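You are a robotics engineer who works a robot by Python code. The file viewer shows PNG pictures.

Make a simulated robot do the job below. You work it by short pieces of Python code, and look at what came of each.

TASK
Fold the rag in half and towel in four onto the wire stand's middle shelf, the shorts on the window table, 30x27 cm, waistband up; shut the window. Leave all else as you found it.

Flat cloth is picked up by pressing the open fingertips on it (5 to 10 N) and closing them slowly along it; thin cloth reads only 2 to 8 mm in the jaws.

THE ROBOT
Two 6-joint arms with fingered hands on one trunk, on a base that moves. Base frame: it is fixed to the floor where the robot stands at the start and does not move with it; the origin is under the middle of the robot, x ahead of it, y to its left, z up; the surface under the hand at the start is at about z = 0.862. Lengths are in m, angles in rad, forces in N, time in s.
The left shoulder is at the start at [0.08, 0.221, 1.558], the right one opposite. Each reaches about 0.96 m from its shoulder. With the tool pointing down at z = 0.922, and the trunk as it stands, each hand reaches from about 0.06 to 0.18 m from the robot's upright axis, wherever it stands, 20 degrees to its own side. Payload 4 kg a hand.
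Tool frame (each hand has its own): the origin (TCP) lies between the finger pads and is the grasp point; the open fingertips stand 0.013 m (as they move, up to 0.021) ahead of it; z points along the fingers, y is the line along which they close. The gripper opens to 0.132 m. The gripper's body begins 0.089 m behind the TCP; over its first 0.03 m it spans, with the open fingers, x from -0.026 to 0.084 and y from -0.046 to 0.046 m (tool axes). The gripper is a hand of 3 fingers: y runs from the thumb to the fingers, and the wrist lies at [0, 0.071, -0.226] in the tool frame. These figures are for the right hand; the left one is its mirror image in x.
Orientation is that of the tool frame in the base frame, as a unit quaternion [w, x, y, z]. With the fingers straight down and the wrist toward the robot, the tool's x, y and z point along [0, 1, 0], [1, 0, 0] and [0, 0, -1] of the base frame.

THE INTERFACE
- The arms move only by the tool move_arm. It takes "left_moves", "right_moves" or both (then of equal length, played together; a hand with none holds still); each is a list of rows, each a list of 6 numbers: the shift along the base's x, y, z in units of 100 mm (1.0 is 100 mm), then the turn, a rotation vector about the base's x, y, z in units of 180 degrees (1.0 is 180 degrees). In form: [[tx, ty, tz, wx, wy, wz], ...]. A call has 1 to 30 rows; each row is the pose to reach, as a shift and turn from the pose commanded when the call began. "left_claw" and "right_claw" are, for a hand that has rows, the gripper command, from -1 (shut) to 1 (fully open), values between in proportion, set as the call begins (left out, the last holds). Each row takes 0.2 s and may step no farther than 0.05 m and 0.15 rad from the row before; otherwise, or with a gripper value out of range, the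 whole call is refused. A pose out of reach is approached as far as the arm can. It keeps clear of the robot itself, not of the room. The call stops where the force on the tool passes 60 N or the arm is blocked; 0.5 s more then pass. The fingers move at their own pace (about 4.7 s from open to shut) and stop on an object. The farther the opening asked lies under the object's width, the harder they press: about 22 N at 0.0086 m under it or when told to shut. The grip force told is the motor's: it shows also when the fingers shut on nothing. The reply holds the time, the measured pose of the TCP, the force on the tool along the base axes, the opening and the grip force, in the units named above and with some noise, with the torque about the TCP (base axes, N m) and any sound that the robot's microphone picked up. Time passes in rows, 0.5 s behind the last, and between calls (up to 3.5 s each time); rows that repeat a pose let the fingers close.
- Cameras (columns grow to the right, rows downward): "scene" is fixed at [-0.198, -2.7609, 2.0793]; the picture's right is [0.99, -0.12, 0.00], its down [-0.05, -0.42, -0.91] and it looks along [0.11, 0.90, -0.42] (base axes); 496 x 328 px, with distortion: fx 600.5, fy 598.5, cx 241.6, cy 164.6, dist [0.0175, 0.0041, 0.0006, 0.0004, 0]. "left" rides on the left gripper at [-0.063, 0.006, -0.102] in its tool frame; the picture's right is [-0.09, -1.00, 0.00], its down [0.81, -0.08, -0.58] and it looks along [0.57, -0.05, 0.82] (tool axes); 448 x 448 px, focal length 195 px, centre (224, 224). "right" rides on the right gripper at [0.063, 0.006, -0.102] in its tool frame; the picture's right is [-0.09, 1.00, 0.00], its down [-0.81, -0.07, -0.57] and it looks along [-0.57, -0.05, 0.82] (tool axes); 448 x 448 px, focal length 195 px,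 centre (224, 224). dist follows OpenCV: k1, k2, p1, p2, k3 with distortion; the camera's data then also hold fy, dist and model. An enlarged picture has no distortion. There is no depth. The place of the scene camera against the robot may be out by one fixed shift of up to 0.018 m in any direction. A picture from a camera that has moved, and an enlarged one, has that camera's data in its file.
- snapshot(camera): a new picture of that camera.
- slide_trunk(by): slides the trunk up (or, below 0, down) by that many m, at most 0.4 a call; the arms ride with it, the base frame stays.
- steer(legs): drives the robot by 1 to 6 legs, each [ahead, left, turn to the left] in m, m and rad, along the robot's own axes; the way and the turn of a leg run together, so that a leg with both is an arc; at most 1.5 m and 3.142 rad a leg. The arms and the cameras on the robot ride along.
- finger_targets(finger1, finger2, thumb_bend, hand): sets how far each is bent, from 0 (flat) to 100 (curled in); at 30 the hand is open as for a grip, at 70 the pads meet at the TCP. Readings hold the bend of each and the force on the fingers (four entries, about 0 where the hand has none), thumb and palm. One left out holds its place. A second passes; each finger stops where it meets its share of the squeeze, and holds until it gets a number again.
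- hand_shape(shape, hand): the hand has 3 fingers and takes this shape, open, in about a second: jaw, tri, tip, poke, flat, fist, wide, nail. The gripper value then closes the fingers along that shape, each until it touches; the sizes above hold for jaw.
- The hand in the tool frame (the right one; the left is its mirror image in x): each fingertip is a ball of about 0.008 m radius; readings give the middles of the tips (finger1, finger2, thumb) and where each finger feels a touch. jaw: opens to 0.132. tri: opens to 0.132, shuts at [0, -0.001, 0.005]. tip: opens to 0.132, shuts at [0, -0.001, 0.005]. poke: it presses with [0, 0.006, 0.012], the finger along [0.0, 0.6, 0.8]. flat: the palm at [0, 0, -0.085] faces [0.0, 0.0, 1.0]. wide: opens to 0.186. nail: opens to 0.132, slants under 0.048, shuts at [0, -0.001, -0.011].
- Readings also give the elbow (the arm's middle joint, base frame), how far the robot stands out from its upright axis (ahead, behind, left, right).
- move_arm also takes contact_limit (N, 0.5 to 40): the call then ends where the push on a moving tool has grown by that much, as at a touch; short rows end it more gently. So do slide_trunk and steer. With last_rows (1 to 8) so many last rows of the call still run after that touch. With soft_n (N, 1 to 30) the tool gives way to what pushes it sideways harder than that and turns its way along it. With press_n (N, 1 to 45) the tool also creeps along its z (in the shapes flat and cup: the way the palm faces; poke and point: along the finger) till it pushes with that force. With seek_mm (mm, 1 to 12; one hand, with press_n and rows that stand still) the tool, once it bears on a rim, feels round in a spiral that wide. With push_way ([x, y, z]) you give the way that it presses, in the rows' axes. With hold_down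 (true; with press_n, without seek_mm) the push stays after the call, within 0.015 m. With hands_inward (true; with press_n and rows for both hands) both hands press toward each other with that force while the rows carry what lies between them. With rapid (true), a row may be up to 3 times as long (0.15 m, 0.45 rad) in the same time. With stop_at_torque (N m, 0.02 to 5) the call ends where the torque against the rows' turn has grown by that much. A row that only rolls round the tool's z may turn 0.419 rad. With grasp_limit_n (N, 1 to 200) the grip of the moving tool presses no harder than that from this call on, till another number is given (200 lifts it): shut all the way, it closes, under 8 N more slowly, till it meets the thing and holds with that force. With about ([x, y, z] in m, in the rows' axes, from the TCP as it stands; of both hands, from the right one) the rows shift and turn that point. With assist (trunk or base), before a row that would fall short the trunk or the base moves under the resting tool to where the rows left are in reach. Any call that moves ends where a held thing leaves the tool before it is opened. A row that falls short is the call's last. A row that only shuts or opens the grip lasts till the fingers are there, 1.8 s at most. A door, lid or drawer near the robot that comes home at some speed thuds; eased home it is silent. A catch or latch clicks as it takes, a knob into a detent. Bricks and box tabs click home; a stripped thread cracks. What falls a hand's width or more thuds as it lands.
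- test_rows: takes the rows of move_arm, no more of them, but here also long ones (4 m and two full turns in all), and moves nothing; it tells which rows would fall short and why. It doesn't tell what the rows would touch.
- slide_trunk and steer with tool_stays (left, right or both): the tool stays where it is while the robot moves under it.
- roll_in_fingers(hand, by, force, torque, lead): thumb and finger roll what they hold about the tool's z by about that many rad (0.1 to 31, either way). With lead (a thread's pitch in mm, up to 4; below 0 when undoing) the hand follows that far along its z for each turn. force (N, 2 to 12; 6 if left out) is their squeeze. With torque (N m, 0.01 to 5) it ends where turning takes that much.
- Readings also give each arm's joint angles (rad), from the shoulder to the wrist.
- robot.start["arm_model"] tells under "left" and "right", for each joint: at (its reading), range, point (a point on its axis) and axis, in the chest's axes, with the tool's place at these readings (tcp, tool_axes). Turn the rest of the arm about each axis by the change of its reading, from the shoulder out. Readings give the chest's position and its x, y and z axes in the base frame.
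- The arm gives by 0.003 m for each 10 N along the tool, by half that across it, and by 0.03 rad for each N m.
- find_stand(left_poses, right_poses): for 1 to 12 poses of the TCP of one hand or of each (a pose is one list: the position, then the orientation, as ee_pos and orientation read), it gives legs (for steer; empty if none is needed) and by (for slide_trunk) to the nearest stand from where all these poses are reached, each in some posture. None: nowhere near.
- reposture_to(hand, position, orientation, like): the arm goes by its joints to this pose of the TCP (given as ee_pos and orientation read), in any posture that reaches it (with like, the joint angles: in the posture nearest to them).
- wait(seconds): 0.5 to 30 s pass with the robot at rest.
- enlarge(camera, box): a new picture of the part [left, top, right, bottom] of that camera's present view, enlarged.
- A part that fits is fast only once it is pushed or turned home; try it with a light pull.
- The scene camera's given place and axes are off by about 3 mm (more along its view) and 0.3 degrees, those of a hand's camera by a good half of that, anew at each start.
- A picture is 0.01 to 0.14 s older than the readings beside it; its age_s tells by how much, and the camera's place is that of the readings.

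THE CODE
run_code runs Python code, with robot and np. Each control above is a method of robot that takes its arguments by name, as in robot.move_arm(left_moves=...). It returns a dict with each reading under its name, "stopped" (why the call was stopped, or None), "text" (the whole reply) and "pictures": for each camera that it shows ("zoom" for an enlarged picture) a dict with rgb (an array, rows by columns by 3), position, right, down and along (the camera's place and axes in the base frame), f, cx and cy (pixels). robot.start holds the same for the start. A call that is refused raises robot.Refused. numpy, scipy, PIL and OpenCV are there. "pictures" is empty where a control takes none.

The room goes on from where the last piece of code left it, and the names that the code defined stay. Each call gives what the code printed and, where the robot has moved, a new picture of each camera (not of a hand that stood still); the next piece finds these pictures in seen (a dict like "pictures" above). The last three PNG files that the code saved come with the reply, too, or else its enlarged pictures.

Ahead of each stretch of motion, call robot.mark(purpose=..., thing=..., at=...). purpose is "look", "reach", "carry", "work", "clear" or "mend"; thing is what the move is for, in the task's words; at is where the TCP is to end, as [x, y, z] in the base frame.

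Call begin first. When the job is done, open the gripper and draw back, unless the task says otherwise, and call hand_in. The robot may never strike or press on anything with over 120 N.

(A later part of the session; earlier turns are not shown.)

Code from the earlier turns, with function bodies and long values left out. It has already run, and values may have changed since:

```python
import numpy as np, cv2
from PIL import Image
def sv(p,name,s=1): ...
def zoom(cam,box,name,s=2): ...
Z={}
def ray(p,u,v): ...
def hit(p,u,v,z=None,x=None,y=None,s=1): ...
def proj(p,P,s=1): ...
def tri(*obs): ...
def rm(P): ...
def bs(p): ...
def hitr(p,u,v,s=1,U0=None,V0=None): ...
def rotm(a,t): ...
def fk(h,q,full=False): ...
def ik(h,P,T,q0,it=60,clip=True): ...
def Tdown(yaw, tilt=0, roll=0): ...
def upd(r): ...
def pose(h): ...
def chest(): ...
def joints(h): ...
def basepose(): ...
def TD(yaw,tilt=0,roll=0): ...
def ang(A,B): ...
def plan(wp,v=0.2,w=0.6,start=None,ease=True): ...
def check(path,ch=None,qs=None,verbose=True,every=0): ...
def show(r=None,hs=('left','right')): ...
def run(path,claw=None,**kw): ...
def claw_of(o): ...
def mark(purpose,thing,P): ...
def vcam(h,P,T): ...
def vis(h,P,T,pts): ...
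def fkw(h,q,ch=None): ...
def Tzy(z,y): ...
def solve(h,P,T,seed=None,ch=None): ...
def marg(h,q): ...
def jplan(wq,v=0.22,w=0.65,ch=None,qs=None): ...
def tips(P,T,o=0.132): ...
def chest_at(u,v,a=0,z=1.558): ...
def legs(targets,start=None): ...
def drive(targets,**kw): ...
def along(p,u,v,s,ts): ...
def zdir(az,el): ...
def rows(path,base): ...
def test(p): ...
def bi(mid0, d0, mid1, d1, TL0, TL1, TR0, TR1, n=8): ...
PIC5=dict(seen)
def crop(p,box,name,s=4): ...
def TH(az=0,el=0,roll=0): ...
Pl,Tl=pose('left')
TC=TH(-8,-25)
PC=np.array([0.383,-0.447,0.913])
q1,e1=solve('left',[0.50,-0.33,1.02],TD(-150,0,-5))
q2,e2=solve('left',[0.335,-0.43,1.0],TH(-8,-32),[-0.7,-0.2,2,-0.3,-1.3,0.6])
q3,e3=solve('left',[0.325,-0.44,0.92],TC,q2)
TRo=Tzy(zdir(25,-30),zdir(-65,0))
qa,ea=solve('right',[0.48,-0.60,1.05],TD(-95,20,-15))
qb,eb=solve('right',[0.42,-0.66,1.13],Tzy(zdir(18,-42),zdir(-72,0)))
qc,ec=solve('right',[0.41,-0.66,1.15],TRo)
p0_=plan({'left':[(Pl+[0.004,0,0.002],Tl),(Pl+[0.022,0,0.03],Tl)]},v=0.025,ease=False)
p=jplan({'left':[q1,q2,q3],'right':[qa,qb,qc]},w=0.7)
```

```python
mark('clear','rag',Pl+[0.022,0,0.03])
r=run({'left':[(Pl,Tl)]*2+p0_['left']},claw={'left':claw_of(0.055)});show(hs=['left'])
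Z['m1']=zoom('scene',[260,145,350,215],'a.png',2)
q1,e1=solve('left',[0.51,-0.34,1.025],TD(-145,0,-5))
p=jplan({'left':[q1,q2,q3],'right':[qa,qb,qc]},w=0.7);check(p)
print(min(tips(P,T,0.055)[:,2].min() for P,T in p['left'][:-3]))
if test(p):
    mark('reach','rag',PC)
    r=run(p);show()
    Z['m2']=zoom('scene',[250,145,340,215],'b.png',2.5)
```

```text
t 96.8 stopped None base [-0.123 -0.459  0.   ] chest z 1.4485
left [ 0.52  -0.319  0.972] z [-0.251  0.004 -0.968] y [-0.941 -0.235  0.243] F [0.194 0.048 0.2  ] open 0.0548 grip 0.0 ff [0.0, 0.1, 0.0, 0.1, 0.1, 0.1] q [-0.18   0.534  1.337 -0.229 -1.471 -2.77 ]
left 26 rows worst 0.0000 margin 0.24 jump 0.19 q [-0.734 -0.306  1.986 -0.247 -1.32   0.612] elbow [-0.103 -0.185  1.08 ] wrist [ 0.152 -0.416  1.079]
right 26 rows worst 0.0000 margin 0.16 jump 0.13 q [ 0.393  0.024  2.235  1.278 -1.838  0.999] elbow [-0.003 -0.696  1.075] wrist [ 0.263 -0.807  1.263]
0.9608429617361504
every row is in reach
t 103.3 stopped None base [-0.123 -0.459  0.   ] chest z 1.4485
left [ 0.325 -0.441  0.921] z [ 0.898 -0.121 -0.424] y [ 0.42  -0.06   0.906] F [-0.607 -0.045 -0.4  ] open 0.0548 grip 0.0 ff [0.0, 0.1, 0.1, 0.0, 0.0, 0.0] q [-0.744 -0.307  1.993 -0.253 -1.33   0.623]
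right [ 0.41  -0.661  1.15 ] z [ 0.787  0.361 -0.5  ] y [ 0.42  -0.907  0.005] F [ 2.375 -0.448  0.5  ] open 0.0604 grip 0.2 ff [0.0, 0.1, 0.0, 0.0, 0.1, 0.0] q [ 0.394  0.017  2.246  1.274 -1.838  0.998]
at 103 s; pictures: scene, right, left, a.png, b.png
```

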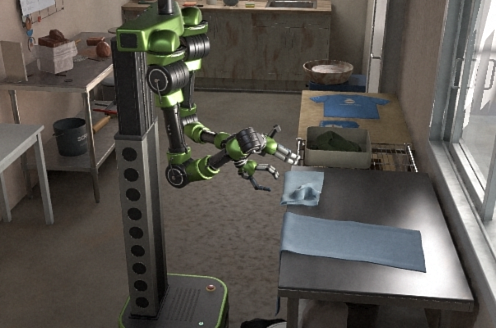

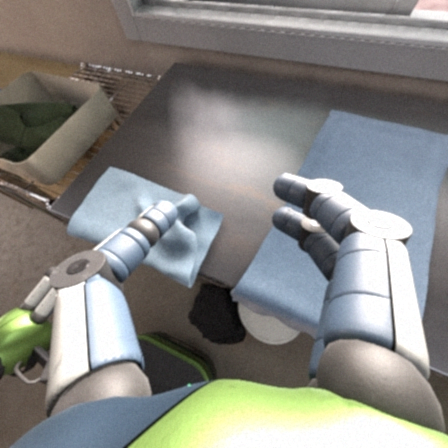

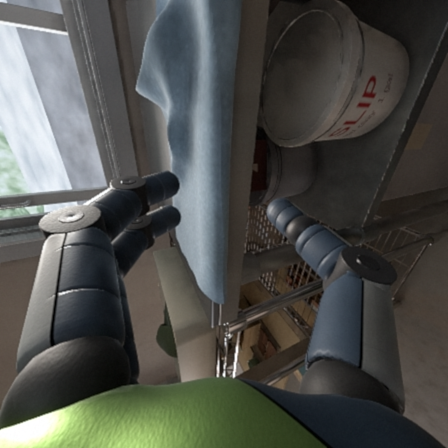

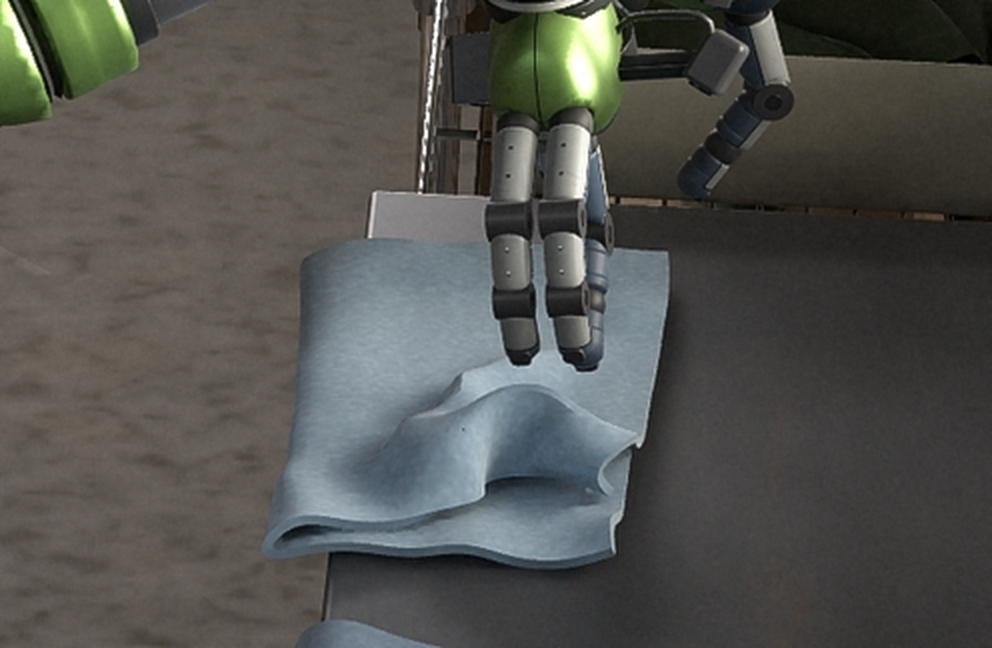

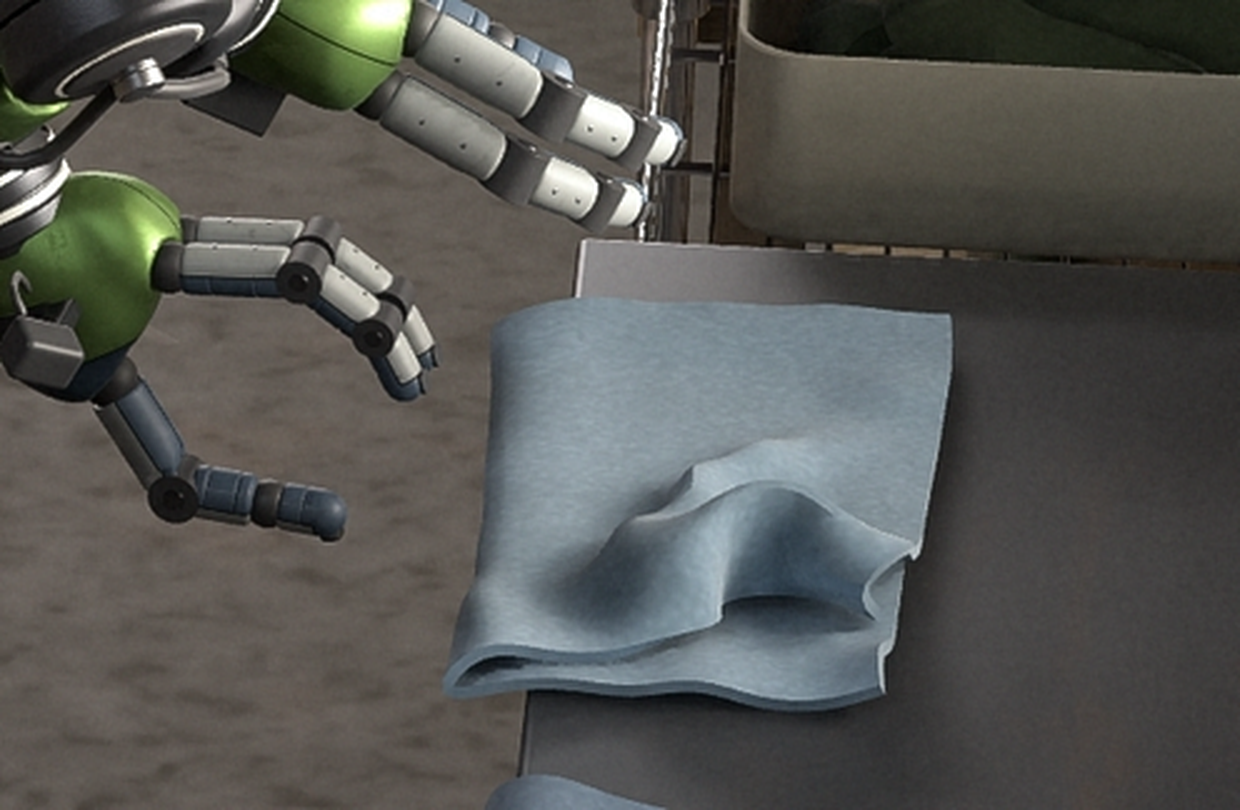

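```python
PIC6=dict(seen)
p=plan({'left':[([0.36,-0.444,0.915],TC),(PC,TC)]},v=0.06)
r=run(p,contact_limit=8);show(hs=['left'])
r=run({'left':[(PC,TC)]*10},claw={'left':-1});show(hs=['left'])
Z['m2']=zoom('scene',[250,145,340,215],'b.png',2.5)
```

```text
t 106.1 stopped None base [-0.123 -0.459  0.   ] chest z 1.4485
left [ 0.383 -0.447  0.913] z [ 0.896 -0.129 -0.425] y [ 0.42  -0.065  0.905] F [-0.654  0.149 -0.8  ] open 0.0548 grip 0.0 ff [0.0, 0.0, 0.1, 0.0, 0.1, 0.0] q [-0.628 -0.178  1.861 -0.208 -1.3    0.501]
t 108.7 stopped None base [-0.123 -0.459  0.   ] chest z 1.4485
left [ 0.383 -0.447  0.913] z [ 0.901 -0.124 -0.416] y [ 0.413 -0.054  0.909] F [-1.843 -0.039  0.3  ] open 0.0032 grip 11.2 ff [0.0, 0.0, 0.1, 0.0, 0.0, 0.1] q [-0.632 -0.183  1.862 -0.213 -1.288  0.517]
at 109 s; pictures: scene, left, b.png
```

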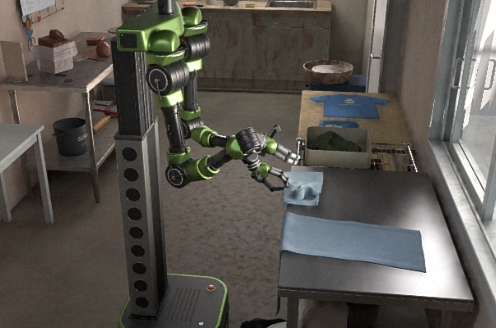

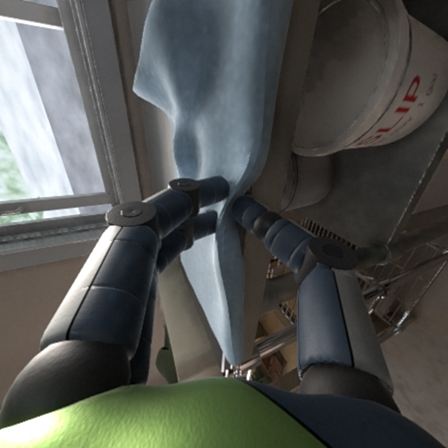

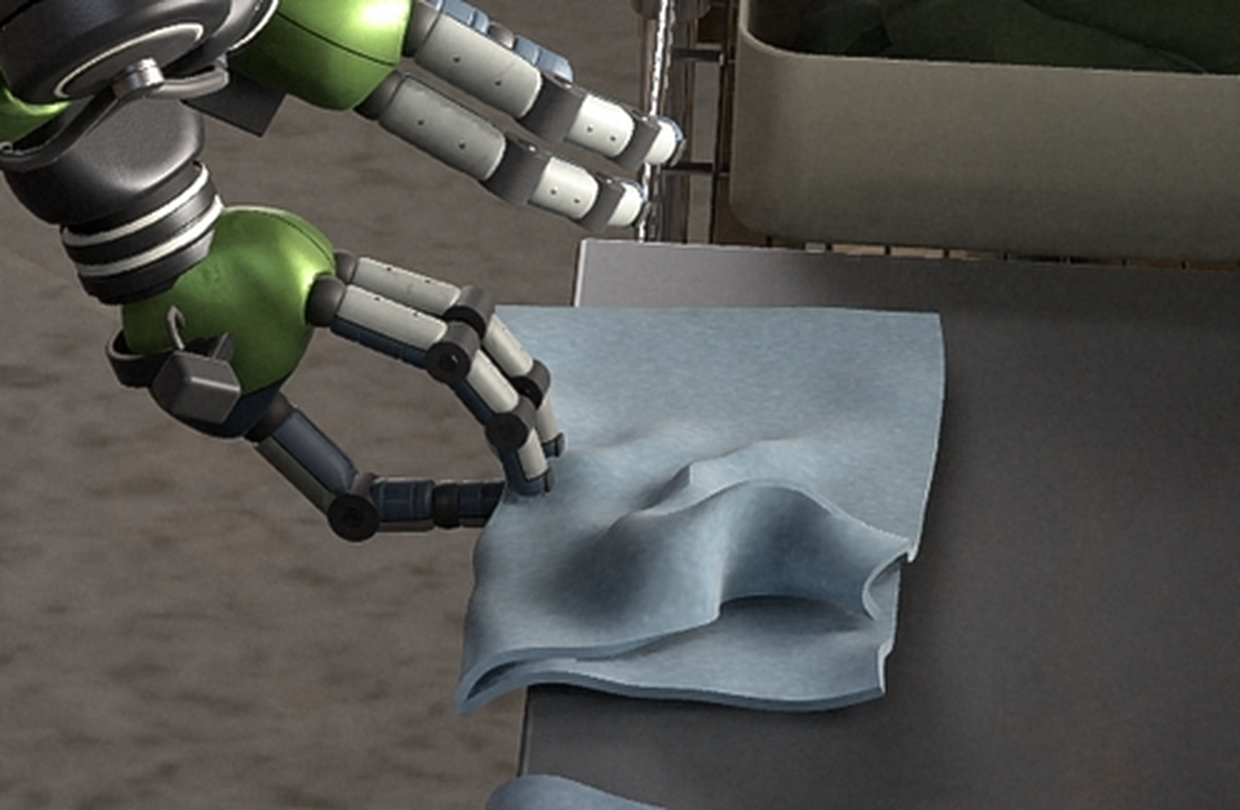

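```python
Pr,Tr=pose('right');b=basepose()
TO=Tzy(zdir(35,5),zdir(-55,0));PO=np.array([b[0]+0.41,b[1]-0.10,1.21])
PK=np.array([b[0]+0.56,b[1]+0.215,1.195]);TK=TH(0,0)
wp={'left':[([0.40,-0.447,0.98],TH(-8,-22)),([0.45,-0.42,1.09],TH(-6,-15)),([0.45,-0.32,1.17],TH(-3,-6)),(PK,TK)],
    'right':[(Pr,Tr),(Pr+[-0.02,0,0.01],Tr),([0.33,-0.61,1.19],Tzy(zdir(30,-10),zdir(-60,0))),(PO,TO)]}
p=plan(wp,v=0.12,w=0.5);check(p)
if test(p):
    mark('carry','rag',[0.72,0.015,0.535])
    r=run(p);show()
    Z['m2']=zoom('scene',[250,80,370,190],'b.png',2.5)
```

```text
left 18 rows worst 0.0001 margin 0.12 jump 0.06 q [-0.025 -0.167  2.441 -0.02  -1.404  0.02 ] elbow [-0.073 -0.237  1.073] wrist [ 0.212 -0.244  1.266]
right 18 rows worst 0.0001 margin 0.15 jump 0.10 q [ 0.334 -0.443  2.408  1.66  -1.614  0.344] elbow [-0.168 -0.638  1.093] wrist [ 0.144 -0.746  1.19 ]
right hand would fall short: row 17, 18 (row 17: the arm would meet the robot's body; short by 0.013 m and 0.052 rad; the last pose is in reach with the trunk moved by -0.05 m; with assist the robot looks for a place from which the rows are in reach)
at 109 s; pictures: scene
```

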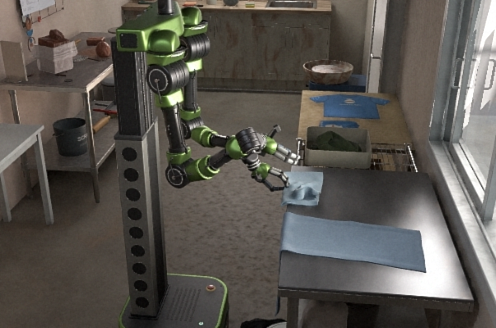

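```python
PO=np.array([b[0]+0.43,b[1]-0.05,1.20]);TO=Tzy(zdir(35,3),zdir(-55,0))
wp['right'][2]=([0.35,-0.60,1.19],Tzy(zdir(30,-10),zdir(-60,0)));wp['right'][3]=(PO,TO)
p=plan(wp,v=0.12,w=0.5);check(p)
if test(p):
    mark('carry','rag',[0.72,0.015,0.535])
    r=run(p);show()
    Z['m2']=zoom('scene',[250,80,370,190],'b.png',2.5)
```

```text
left 19 rows worst 0.0001 margin 0.12 jump 0.06 q [-0.026 -0.167  2.441 -0.02  -1.404  0.02 ] elbow [-0.073 -0.237  1.073] wrist [ 0.212 -0.244  1.266]
right 19 rows worst 0.0001 margin 0.15 jump 0.08 q [ 0.081 -0.418  2.385  1.537 -1.39   0.365] elbow [-0.166 -0.67   1.09 ] wrist [ 0.163 -0.696  1.188]
every row is in reach
t 113.8 stopped None base [-0.123 -0.459  0.   ] chest z 1.4485
left [ 0.438 -0.244  1.195] z [ 1.    -0.002 -0.001] y [0.001 0.003 1.   ] F [-0.045  0.607 -0.6  ] open 0.005 grip 21.7 ff [0.0, 0.0, 0.0, 0.1, 0.0, 0.0] q [-0.026 -0.175  2.454 -0.017 -1.405  0.021]
right [ 0.307 -0.508  1.2  ] z [0.818 0.573 0.049] y [ 0.574 -0.819 -0.001] F [3.227 0.275 2.3  ] open 0.0604 grip 0.0 ff [0.0, 0.0, 0.0, 0.1, 0.1, 0.0] q [ 0.082 -0.429  2.396  1.538 -1.393  0.363]
at 114 s; pictures: scene, right, left, b.png
```

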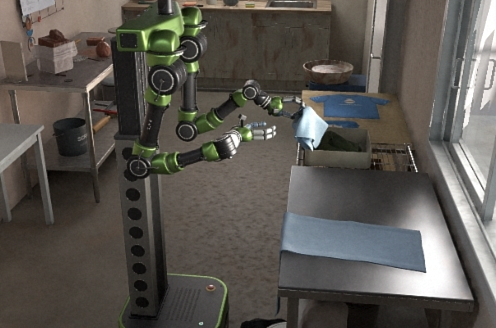

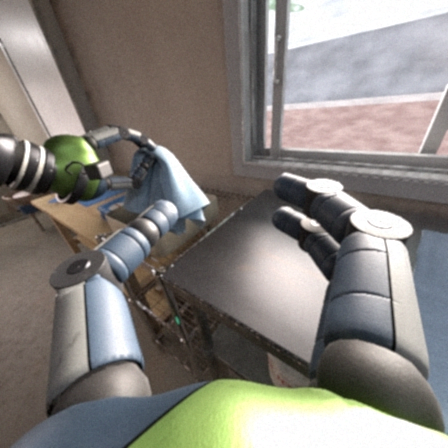

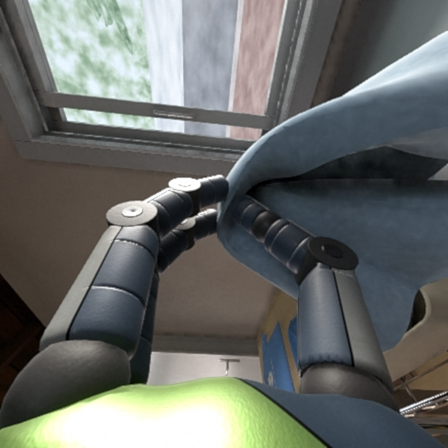

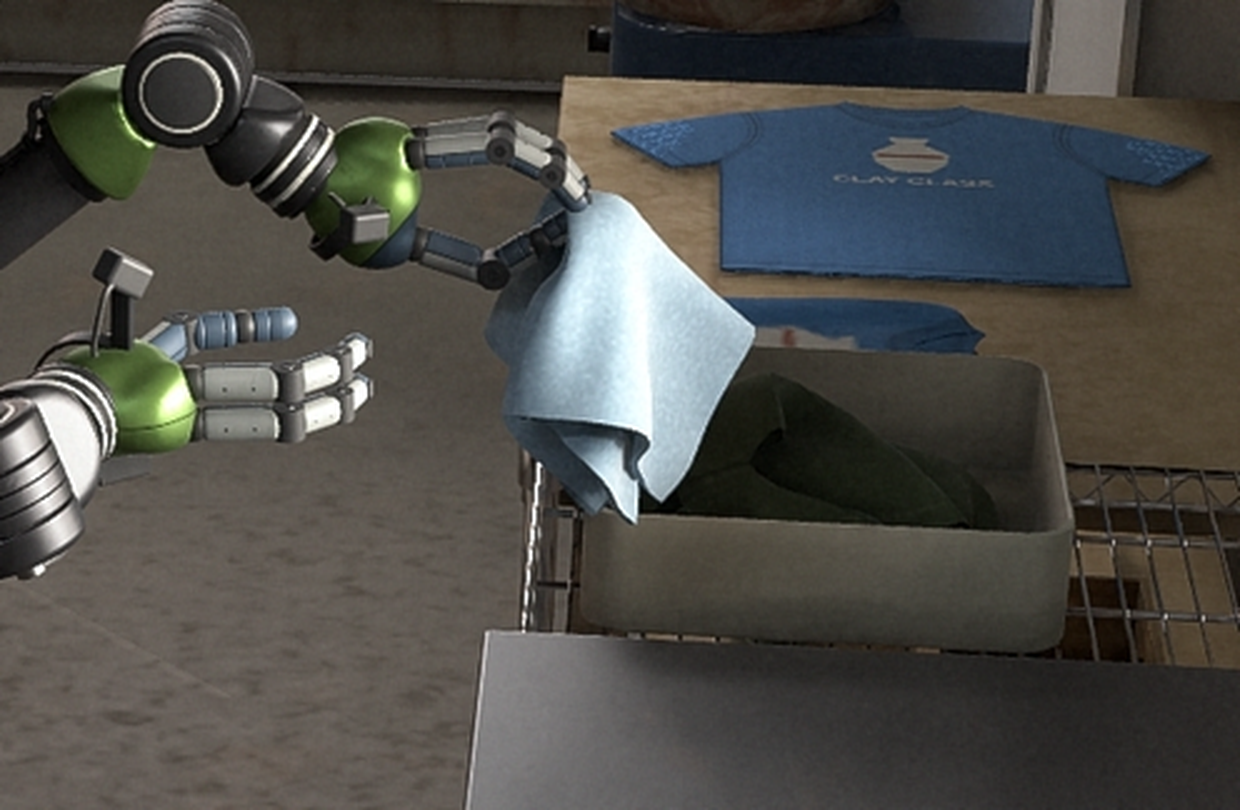

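```python
r=drive([(-0.27,-0.20,0)]);
r=upd(robot.slide_trunk(by=-0.25));r=upd(robot.slide_trunk(by=-0.22));show()
Z['s2']=zoom('right',[60,40,400,380],'a.png',2.5)
```

```text
t 124.0 stopped None base [-0.27  -0.2   -0.007] chest z 0.9785
left [0.293 0.013 0.725] z [ 1.    -0.009  0.   ] y [-0.     0.004  1.   ] F [-0.264  0.656  0.   ] open 0.005 grip 22.0 ff [0.0, 0.1, 0.1, 0.1, 0.1, 0.1] q [-0.026 -0.175  2.454 -0.017 -1.407  0.021]
right [ 0.161 -0.251  0.731] z [0.82  0.57  0.049] y [ 0.57  -0.821  0.   ] F [3.691 0.903 2.1  ] open 0.0604 grip 0.0 ff [0.0, 0.0, 0.1, 0.0, 0.0, 0.1] q [ 0.082 -0.429  2.4    1.538 -1.393  0.367]
at 124 s; pictures: scene, right, left, a.png
```

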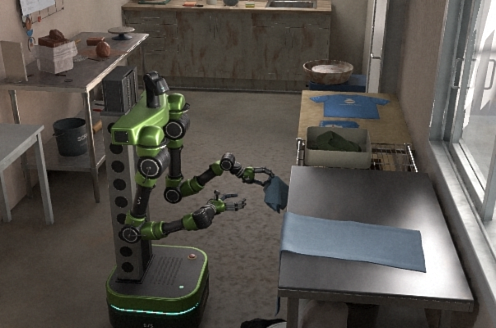

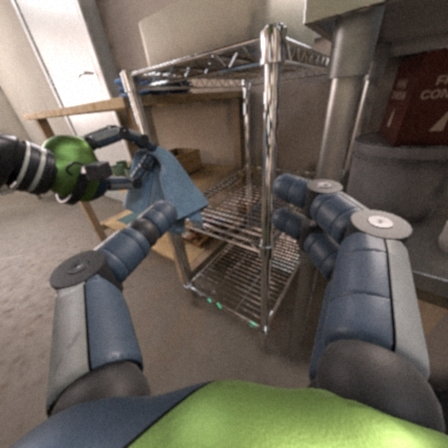

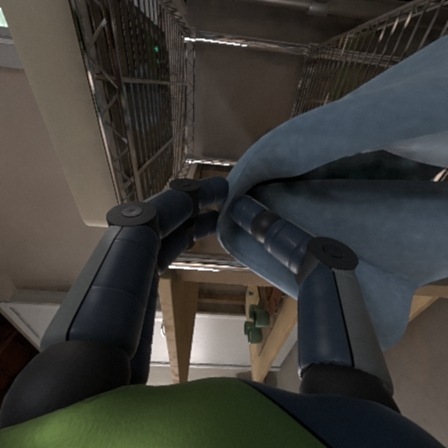

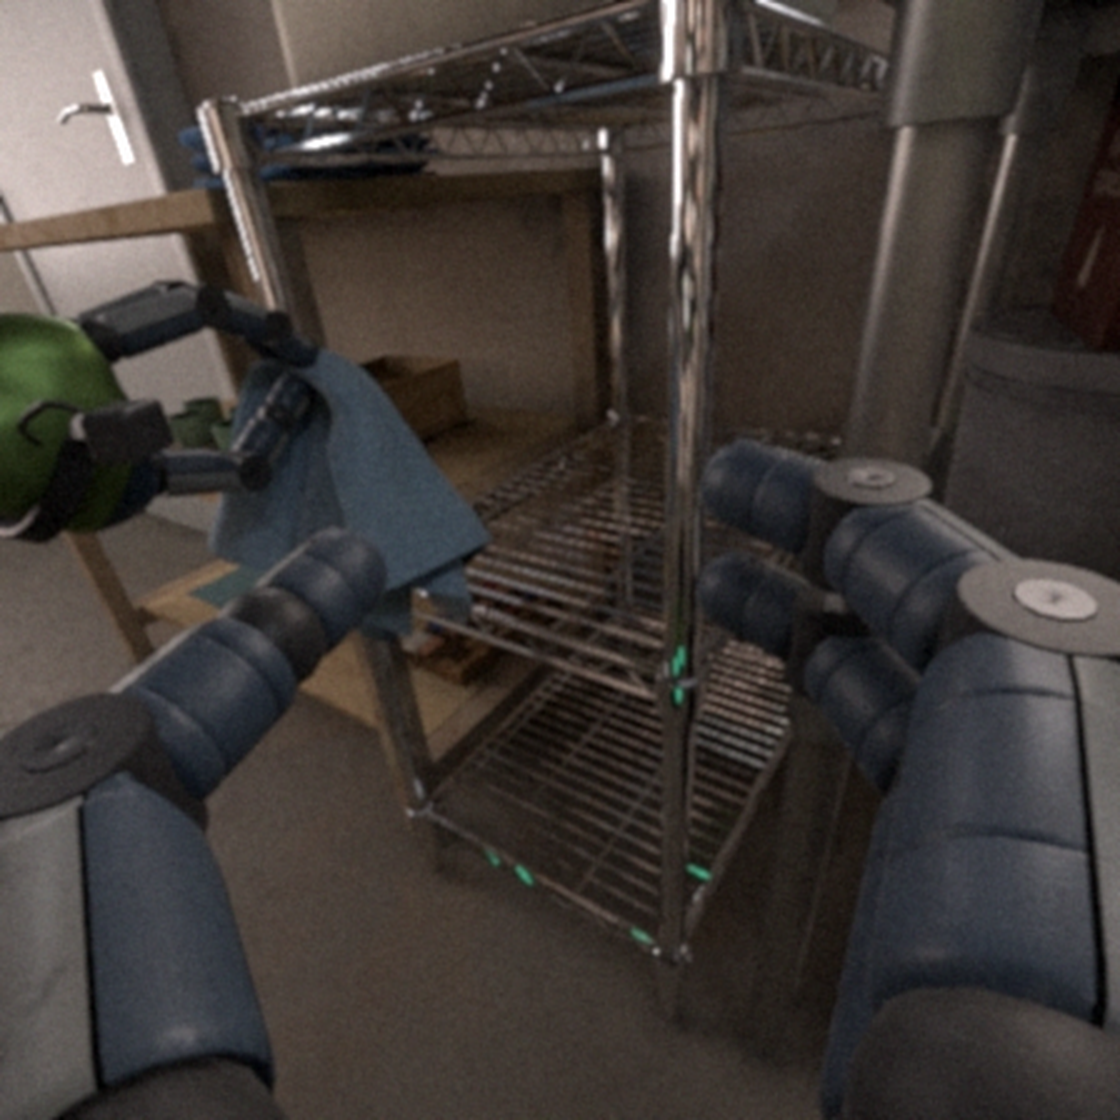

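```python
PIC7=dict(seen)
def online(p,u,v,s,uv):
    o,d=ray(p,(u+.5)/s-.5,(v+.5)/s-.5);o=rm(o);d=rm(d);t=((np.array(uv)-o[:2])@d[:2])/(d[:2]@d[:2]);return o+t*d
for n,uv,post in (('FR mid top',(676,655),(0.42,-0.166)),('FR mid bot',(676,703),(0.42,-0.166)),('FR top bot',(695,76),(0.42,-0.166)),('BL mid',(618,418),(0.972,0.195)),('BL top',(605,135),(0.972,0.195)),('FL top',(222,103),(0.42,0.195)),('FR low',(672,950),(0.42,-0.166))):
    print(n,online(Z['s2'],*uv,2.5,post))
for uv in [(420,595),(540,630),(650,662),(420,618),(650,692),(400,120),(640,82),(400,62),(640,0)]:
    print(uv,hitr(Z['s2'],*uv,2.5,U0=0.415))
Z['s3']=zoom('right',[110,130,270,290],'a.png',2)
Z['s4']=zoom('scene',[205,145,305,220],'b.png',2.5)
Z['s5']=zoom('left',[100,0,448,200],'c.png',2)
```

```text
FR mid top [ 0.418 -0.162  0.507]
FR mid bot [ 0.419 -0.163  0.462]
FR top bot [ 0.419 -0.165  0.828]
BL mid [0.972 0.194 0.485]
BL top [0.969 0.2   0.852]
FL top [0.422 0.194 0.867]
FR low [ 0.42  -0.165  0.13 ]
(420, 595) [0.415 0.093 0.489]
(540, 630) [ 0.415 -0.045  0.493]
(650, 662) [ 0.415 -0.144  0.496]
(420, 618) [0.415 0.101 0.461]
(650, 692) [ 0.415 -0.144  0.468]
(400, 120) [0.415 0.016 0.835]
(640, 82) [ 0.415 -0.14   0.83 ]
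(400, 62) [0.415 0.008 0.86 ]
(640, 0) [ 0.415 -0.14   0.858]
at 124 s; pictures: a.png, b.png, c.png
```

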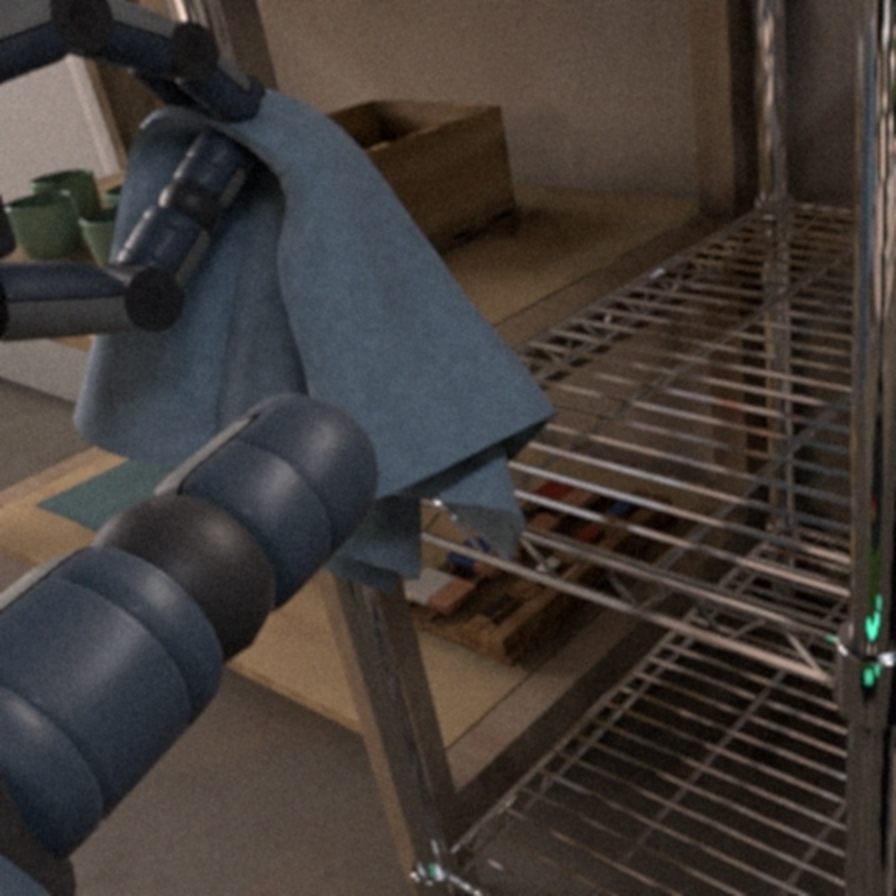

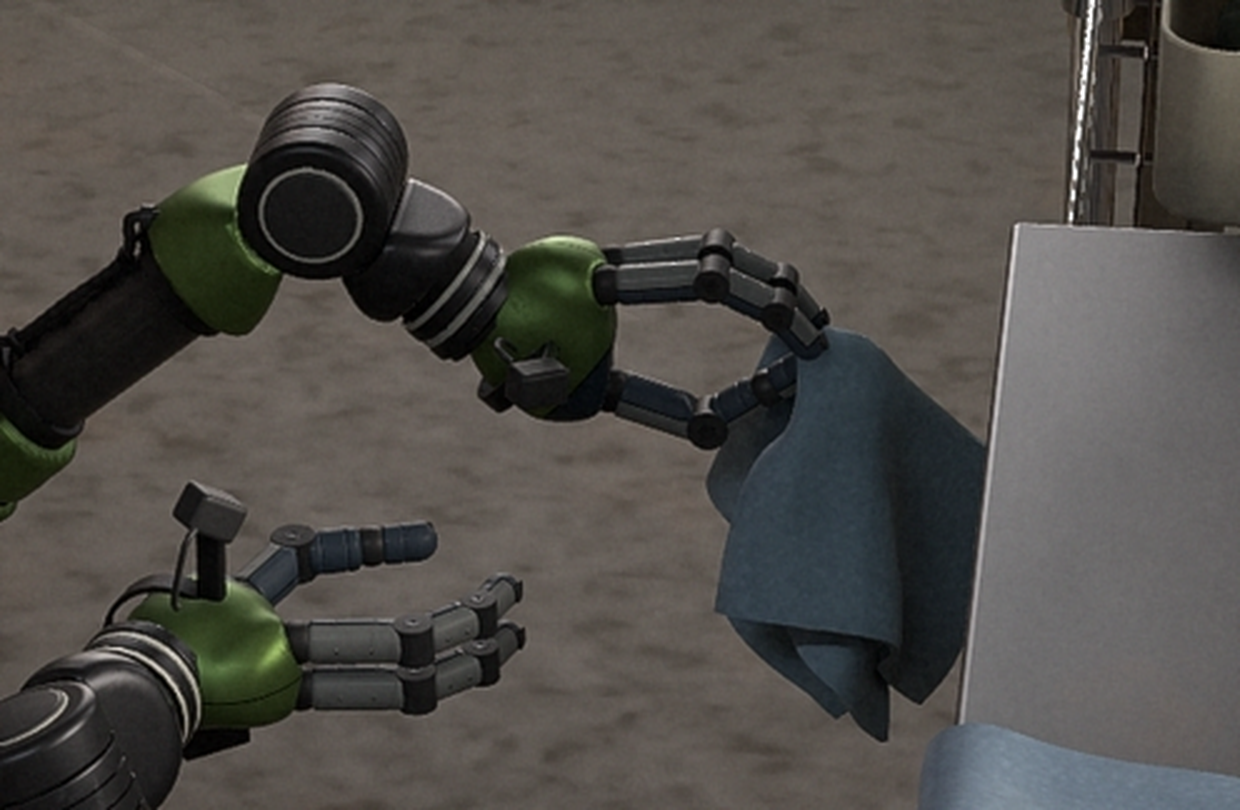

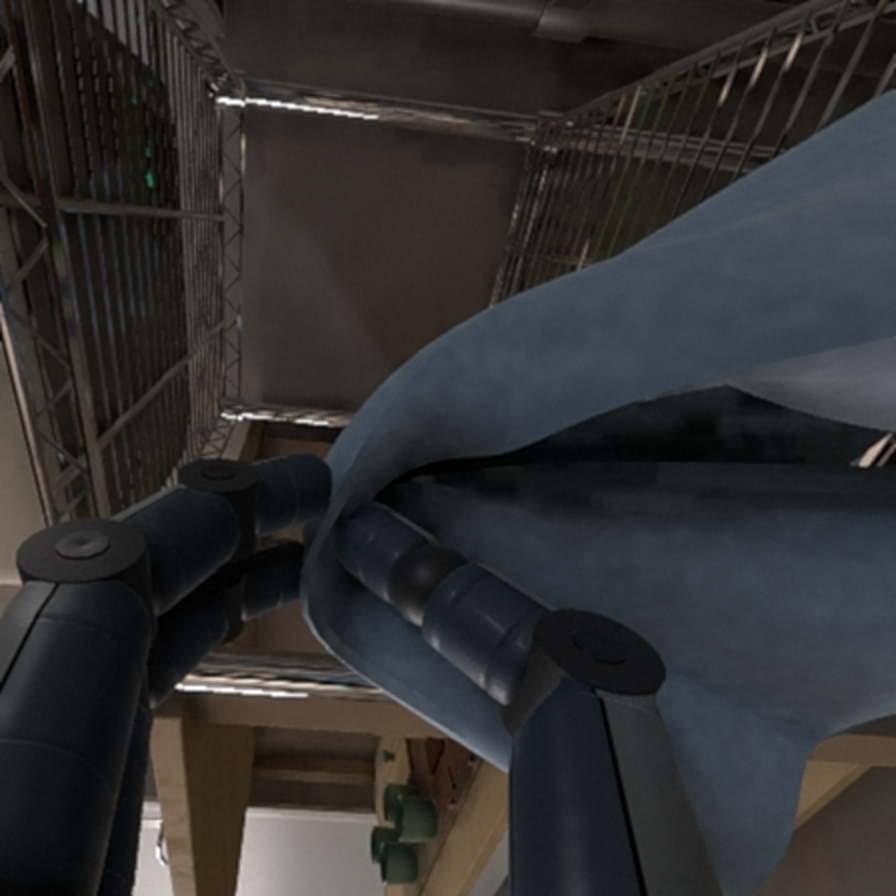

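```python
ZS=0.492
def poly(pts,n=20): 
    pts=np.array(pts,float);return np.vstack([np.linspace(a,b,n,endpoint=False) for a,b in zip(pts,pts[1:])]+[pts[-1:]])
def match(pa,uva,sa,pb,curve,sb):
    best=min((tri((pa,*uva,sa),(pb,*c,sb)) for c in poly(curve)),key=lambda a:a[1][0]);return rm(best[0]),best[1][0]
Z['s6']=zoom('left',[200,0,448,248],'a.png',2)
Z['s4']=zoom('scene',[245,168,305,218],'b.png',2.5)
Pl,Tl=pose('left')
for P in along(Z['s4'],402,620,2.5,np.arange(2.85,3.05,0.02)): print(P,round(np.linalg.norm(P-Pl),3),proj(Z['s3'],bs(P),2),proj(Z['s6'],bs(P),2))
```

```text
[ 0.26  -0.245  0.696] 0.262 [[932.66  379.567]] [[-667.361 3566.529]]
[ 0.259 -0.228  0.686] 0.246 [[845.028 411.44 ]] [[-971.816 3912.302]]
[ 0.257 -0.211  0.676] 0.232 [[767.406 439.671]] [[-1451.257  4456.809]]
[ 0.256 -0.193  0.667] 0.217 [[698.17  464.853]] [[-2317.382  5440.476]]
[ 0.254 -0.176  0.657] 0.204 [[636.032 487.453]] [[-4354.137  7753.641]]
[ 0.253 -0.158  0.647] 0.192 [[579.953 507.85 ]] [[-14881.636  19709.838]]
[ 0.251 -0.141  0.638] 0.182 [[529.088 526.35 ]] [[ 15062.476 -14298.019]]
[ 0.25  -0.123  0.628] 0.173 [[482.743 543.206]] [[ 5612.691 -3565.795]]
[ 0.249 -0.106  0.618] 0.166 [[440.34  558.628]] [[ 3662.018 -1350.394]]
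[ 0.247 -0.089  0.609] 0.161 [[401.397 572.792]] [[2819.606 -393.657]]
at 124 s; pictures: a.png, b.png
```

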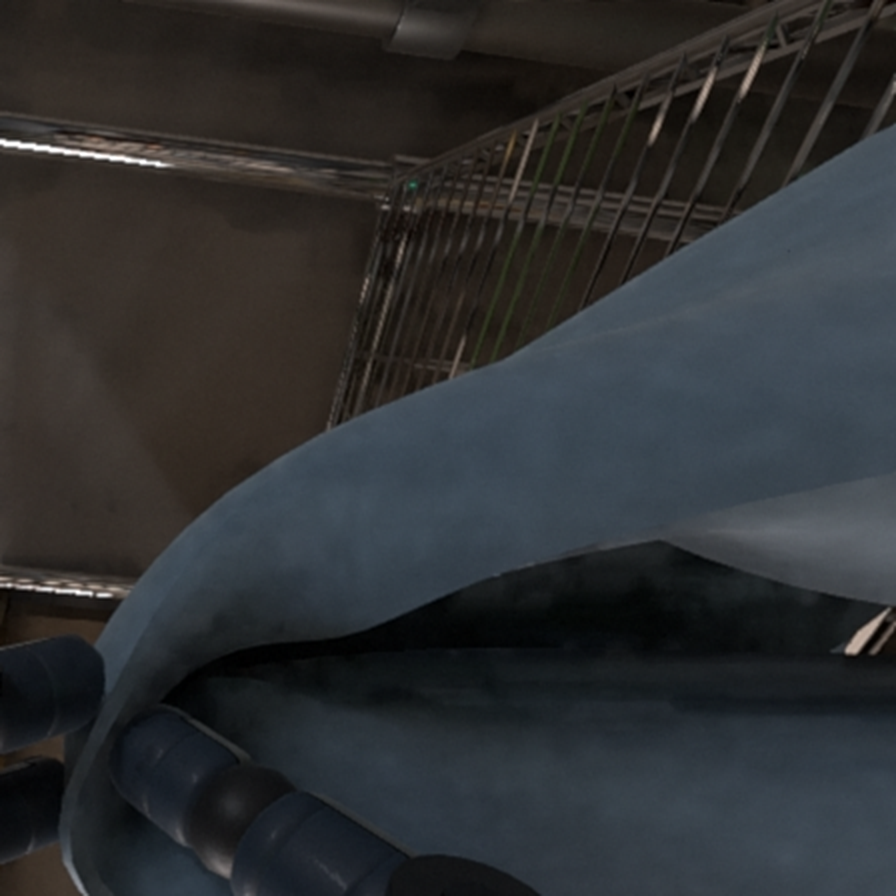

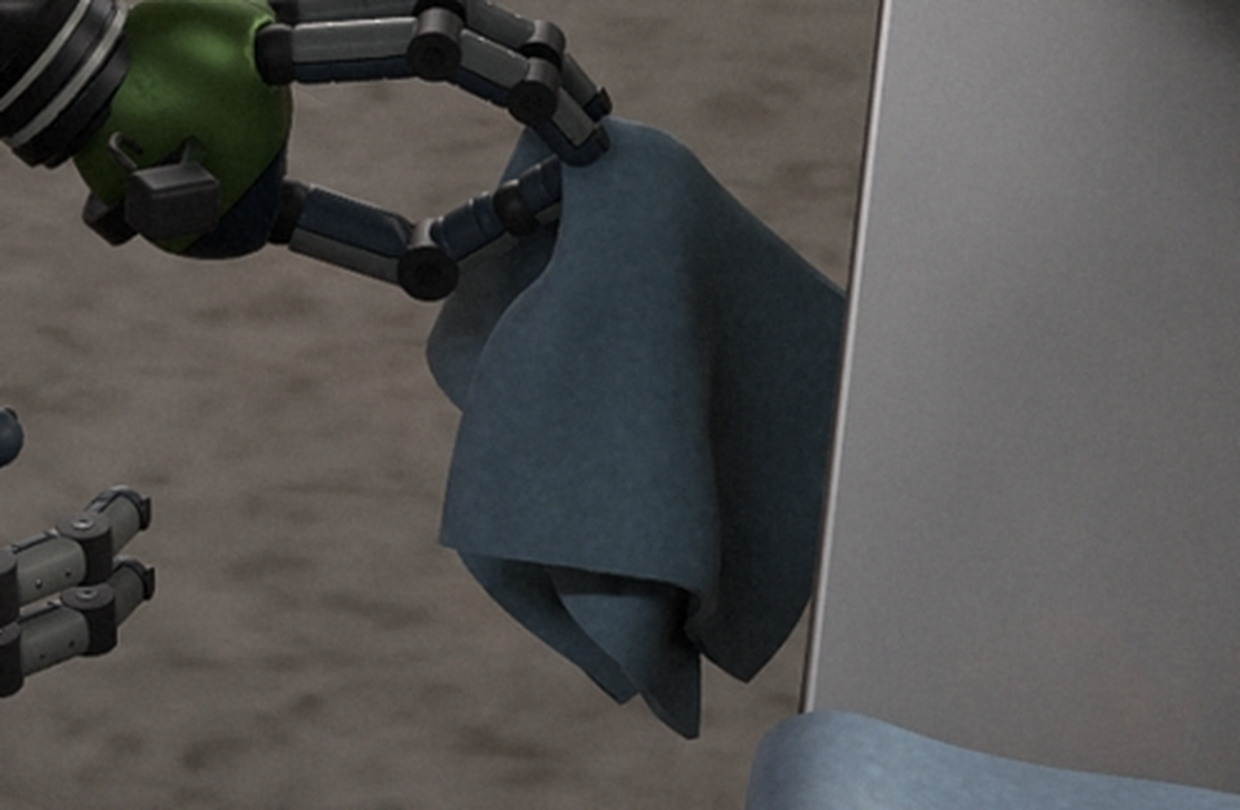

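```python
for uv in [(441,541),(470,385),(545,275),(700,590),(625,702),(695,738),(748,681)]:
    print(uv)
    for P in along(Z['s4'],*uv,2.5,np.arange(3.02,3.22,0.025)): print('  ',P,round(np.linalg.norm(P-Pl),3),proj(Z['s3'],bs(P),2),proj(Z['s6'],bs(P),2))
```

```text
(441, 541)
   [ 0.258 -0.085  0.635] 0.137 [[400.589 476.363]] [[1726.57 -192.74]]
   [ 0.257 -0.063  0.623] 0.132 [[355.475 496.77 ]] [[1501.678  279.219]]
   [ 0.255 -0.041  0.611] 0.132 [[314.592 515.262]] [[1356.265  584.384]]
   [ 0.253 -0.019  0.599] 0.136 [[277.371 532.098]] [[1254.524  797.898]]
   [0.252 0.003 0.587] 0.144 [[243.343 547.49 ]] [[1179.35   955.658]]
   [0.25  0.025 0.575] 0.156 [[212.112 561.616]] [[1121.539 1076.981]]
   [0.248 0.047 0.563] 0.171 [[183.348 574.627]] [[1075.698 1173.183]]
   [0.247 0.069 0.551] 0.188 [[156.769 586.649]] [[1038.458 1251.335]]
   [0.245 0.091 0.539] 0.207 [[132.136 597.791]] [[1007.606 1316.08 ]]
(470, 385)
   [ 0.265 -0.061  0.678] 0.092 [[328.853 321.509]] [[741.263 227.576]]
   [ 0.263 -0.039  0.666] 0.084 [[285.903 348.825]] [[725.984 523.921]]
   [ 0.262 -0.017  0.655] 0.083 [[247.041 373.542]] [[715.085 735.316]]
   [0.26  0.005 0.643] 0.089 [[211.711 396.011]] [[706.919 893.708]]
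   [0.258 0.027 0.631] 0.101 [[179.453 416.528]] [[ 700.572 1016.812]]
   [0.257 0.049 0.62 ] 0.117 [[149.882 435.335]] [[ 695.497 1115.239]]
   [0.255 0.071 0.608] 0.136 [[122.676 452.638]] [[ 691.347 1195.731]]
   [0.253 0.093 0.597] 0.157 [[ 97.563 468.61 ]] [[ 687.89  1262.783]]
   [0.252 0.116 0.585] 0.179 [[ 74.309 483.4  ]] [[ 684.966 1319.5  ]]
(545, 275)
   [ 0.286 -0.044  0.709] 0.059 [[318.962 189.775]] [[272.356 402.595]]
   [ 0.285 -0.021  0.697] 0.045 [[277.302 221.964]] [[316.19  598.774]]
   [0.283 0.001 0.686] 0.042 [[239.544 251.139]] [[350.315 751.495]]
   [0.282 0.023 0.674] 0.053 [[205.164 277.704]] [[377.633 873.758]]
   [0.28  0.045 0.663] 0.071 [[173.728 301.995]] [[399.997 973.849]]
   [0.279 0.067 0.652] 0.093 [[144.873 324.29 ]] [[ 418.643 1057.298]]
   [0.277 0.09  0.64 ] 0.115 [[118.294 344.827]] [[ 434.427 1127.937]]
   [0.276 0.112 0.629] 0.139 [[ 93.732 363.806]] [[ 447.96  1188.504]]
   [0.274 0.134 0.618] 0.163 [[ 70.966 381.397]] [[ 459.692 1241.012]]
(700, 590)
   [ 0.339 -0.086  0.624] 0.149 [[574.548 400.843]] [[801.384 120.474]]
   [ 0.338 -0.064  0.612] 0.145 [[530.031 420.868]] [[786.892 302.777]]
   [ 0.337 -0.042  0.6  ] 0.144 [[489.193 439.238]] [[775.052 451.717]]
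   [ 0.336 -0.02   0.587] 0.148 [[451.596 456.15 ]] [[765.197 575.685]]
   [0.335 0.002 0.575] 0.156 [[416.869 471.771]] [[756.867 680.476]]
   [0.334 0.024 0.563] 0.167 [[384.695 486.244]] [[749.733 770.219]]
   [0.333 0.046 0.551] 0.182 [[354.803 499.69 ]] [[743.555 847.939]]
   [0.332 0.067 0.539] 0.198 [[326.958 512.215]] [[738.152 915.9  ]]
   [0.331 0.089 0.527] 0.216 [[300.957 523.911]] [[733.388 975.833]]
(625, 702)
   [ 0.318 -0.104  0.593] 0.179 [[589.915 516.685]] [[1302.124 -100.815]]
   [ 0.317 -0.082  0.58 ] 0.175 [[544.013 532.934]] [[1223.963  158.376]]
   [ 0.316 -0.061  0.568] 0.175 [[501.959 547.82 ]] [[1163.339  359.413]]
   [ 0.314 -0.039  0.556] 0.178 [[463.289 561.508]] [[1114.945  519.892]]
   [ 0.313 -0.017  0.544] 0.185 [[427.611 574.137]] [[1075.42   650.964]]
   [0.312 0.005 0.531] 0.195 [[394.59  585.826]] [[1042.529  760.032]]
   [0.311 0.026 0.519] 0.208 [[363.94  596.676]] [[1014.733  852.208]]
   [0.31  0.048 0.507] 0.222 [[335.414 606.774]] [[990.932 931.135]]
   [0.308 0.07  0.494] 0.238 [[308.799 616.195]] [[970.323 999.478]]
(695, 738)
   [ 0.34  -0.108  0.584] 0.192 [[638.612 511.11 ]] [[1166.622  -57.226]]
   [ 0.339 -0.086  0.571] 0.189 [[593.007 526.853]] [[1113.842  158.934]]
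   [ 0.338 -0.065  0.559] 0.189 [[551.098 541.321]] [[1071.417  332.688]]
   [ 0.337 -0.043  0.547] 0.192 [[512.453 554.661]] [[1036.571  475.399]]
   [ 0.336 -0.021  0.534] 0.199 [[476.705 567.002]] [[1007.441  594.704]]
   [0.335 0.    0.522] 0.208 [[443.54  578.451]] [[982.725 695.925]]
   [0.334 0.022 0.509] 0.22 [[412.688 589.101]] [[961.492 782.885]]
   [0.333 0.044 0.497] 0.234 [[383.915 599.034]] [[943.054 858.398]]
   [0.332 0.066 0.485] 0.249 [[357.017 608.319]] [[926.893 924.585]]
(748, 681)
   [ 0.355 -0.098  0.6  ] 0.179 [[637.051 448.352]] [[906.601  58.098]]
   [ 0.355 -0.077  0.587] 0.176 [[592.254 465.952]] [[883.737 235.055]]
   [ 0.354 -0.055  0.575] 0.176 [[551.041 482.143]] [[864.849 381.239]]
   [ 0.353 -0.033  0.563] 0.179 [[512.998 497.089]] [[848.983 504.035]]
   [ 0.352 -0.011  0.551] 0.186 [[477.773 510.928]] [[835.468 608.641]]
   [0.351 0.01  0.538] 0.196 [[445.064 523.779]] [[823.816 698.818]]
   [0.35  0.032 0.526] 0.208 [[414.611 535.743]] [[813.668 777.361]]
   [0.349 0.054 0.514] 0.223 [[386.188 546.91 ]] [[804.75  846.383]]
   [0.348 0.076 0.502] 0.239 [[359.599 557.356]] [[796.851 907.518]]
at 124 s; pictures: none, as the robot has not moved
```

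```python
mark('mend','rag',[0.32,0.013,0.715])
r=upd(robot.slide_trunk(by=0.24,tool_stays='left'));show()
Pl,Tl=pose('left');Pr,Tr=pose('right')
PO2=np.array([Pr[0]+0.02,Pr[1],0.86]);TO2=Tzy(zdir(35,-8),zdir(-55,0))
p=plan({'left':[([0.32,0.013,0.715],TH(0,-52))],'right':[(PO2,TO2)]},v=0.1,w=0.5);check(p)
if test(p):
    r=run(p);show()
    Z['s4']=zoom('scene',[235,155,315,222],'b.png',2.5)
```

```text
t 128.4 stopped None base [-0.27  -0.2   -0.007] chest z 1.2186
left [0.293 0.013 0.724] z [ 1.    -0.008  0.001] y [-0.001  0.003  1.   ] F [-0.287  0.753 -0.6  ] open 0.005 grip 22.6 ff [0.1, 0.1, 0.1, 0.1, 0.1, 0.0] q [-0.026 -0.321  1.841 -0.03  -0.644  0.042]
right [ 0.161 -0.251  0.969] z [0.82  0.57  0.049] y [ 0.57  -0.821  0.   ] F [3.324 0.299 1.9  ] open 0.0604 grip 0.1 ff [0.0, 0.0, 0.0, 0.1, 0.0, 0.1] q [ 0.084 -0.429  2.395  1.538 -1.393  0.361]
left 11 rows worst 0.0000 margin 0.05 jump 0.16 q [-0.017  0.157  1.761  0.001 -1.955  0.023] elbow [-0.097  0.021  0.855] wrist [0.237 0.013 0.936]
right 11 rows worst 0.0001 margin 0.19 jump 0.02 q [ 0.071 -0.389  2.167  1.427 -1.419  0.32 ] elbow [-0.303 -0.41   0.857] wrist [ 0.038 -0.437  0.891]
every row is in reach
t 131.7 stopped None base [-0.27  -0.2   -0.007] chest z 1.2187
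left [0.32  0.013 0.715] z [ 0.614  0.    -0.789] y [ 0.789 -0.003  0.614] F [-0.632 -0.361 -1.5  ] open 0.005 grip 22.2 ff [0.1, 0.0, 0.0, 0.1, 0.0, 0.0] q [-0.017  0.147  1.782  0.    -1.963  0.021]
right [ 0.181 -0.251  0.86 ] z [ 0.814  0.564 -0.137] y [ 0.57  -0.822 -0.001] F [2.864 0.495 2.1  ] open 0.0604 grip 0.0 ff [0.0, 0.1, 0.0, 0.0, 0.0, 0.0] q [ 0.072 -0.407  2.182  1.428 -1.414  0.314]
at 132 s; pictures: scene, right, left, b.png
```

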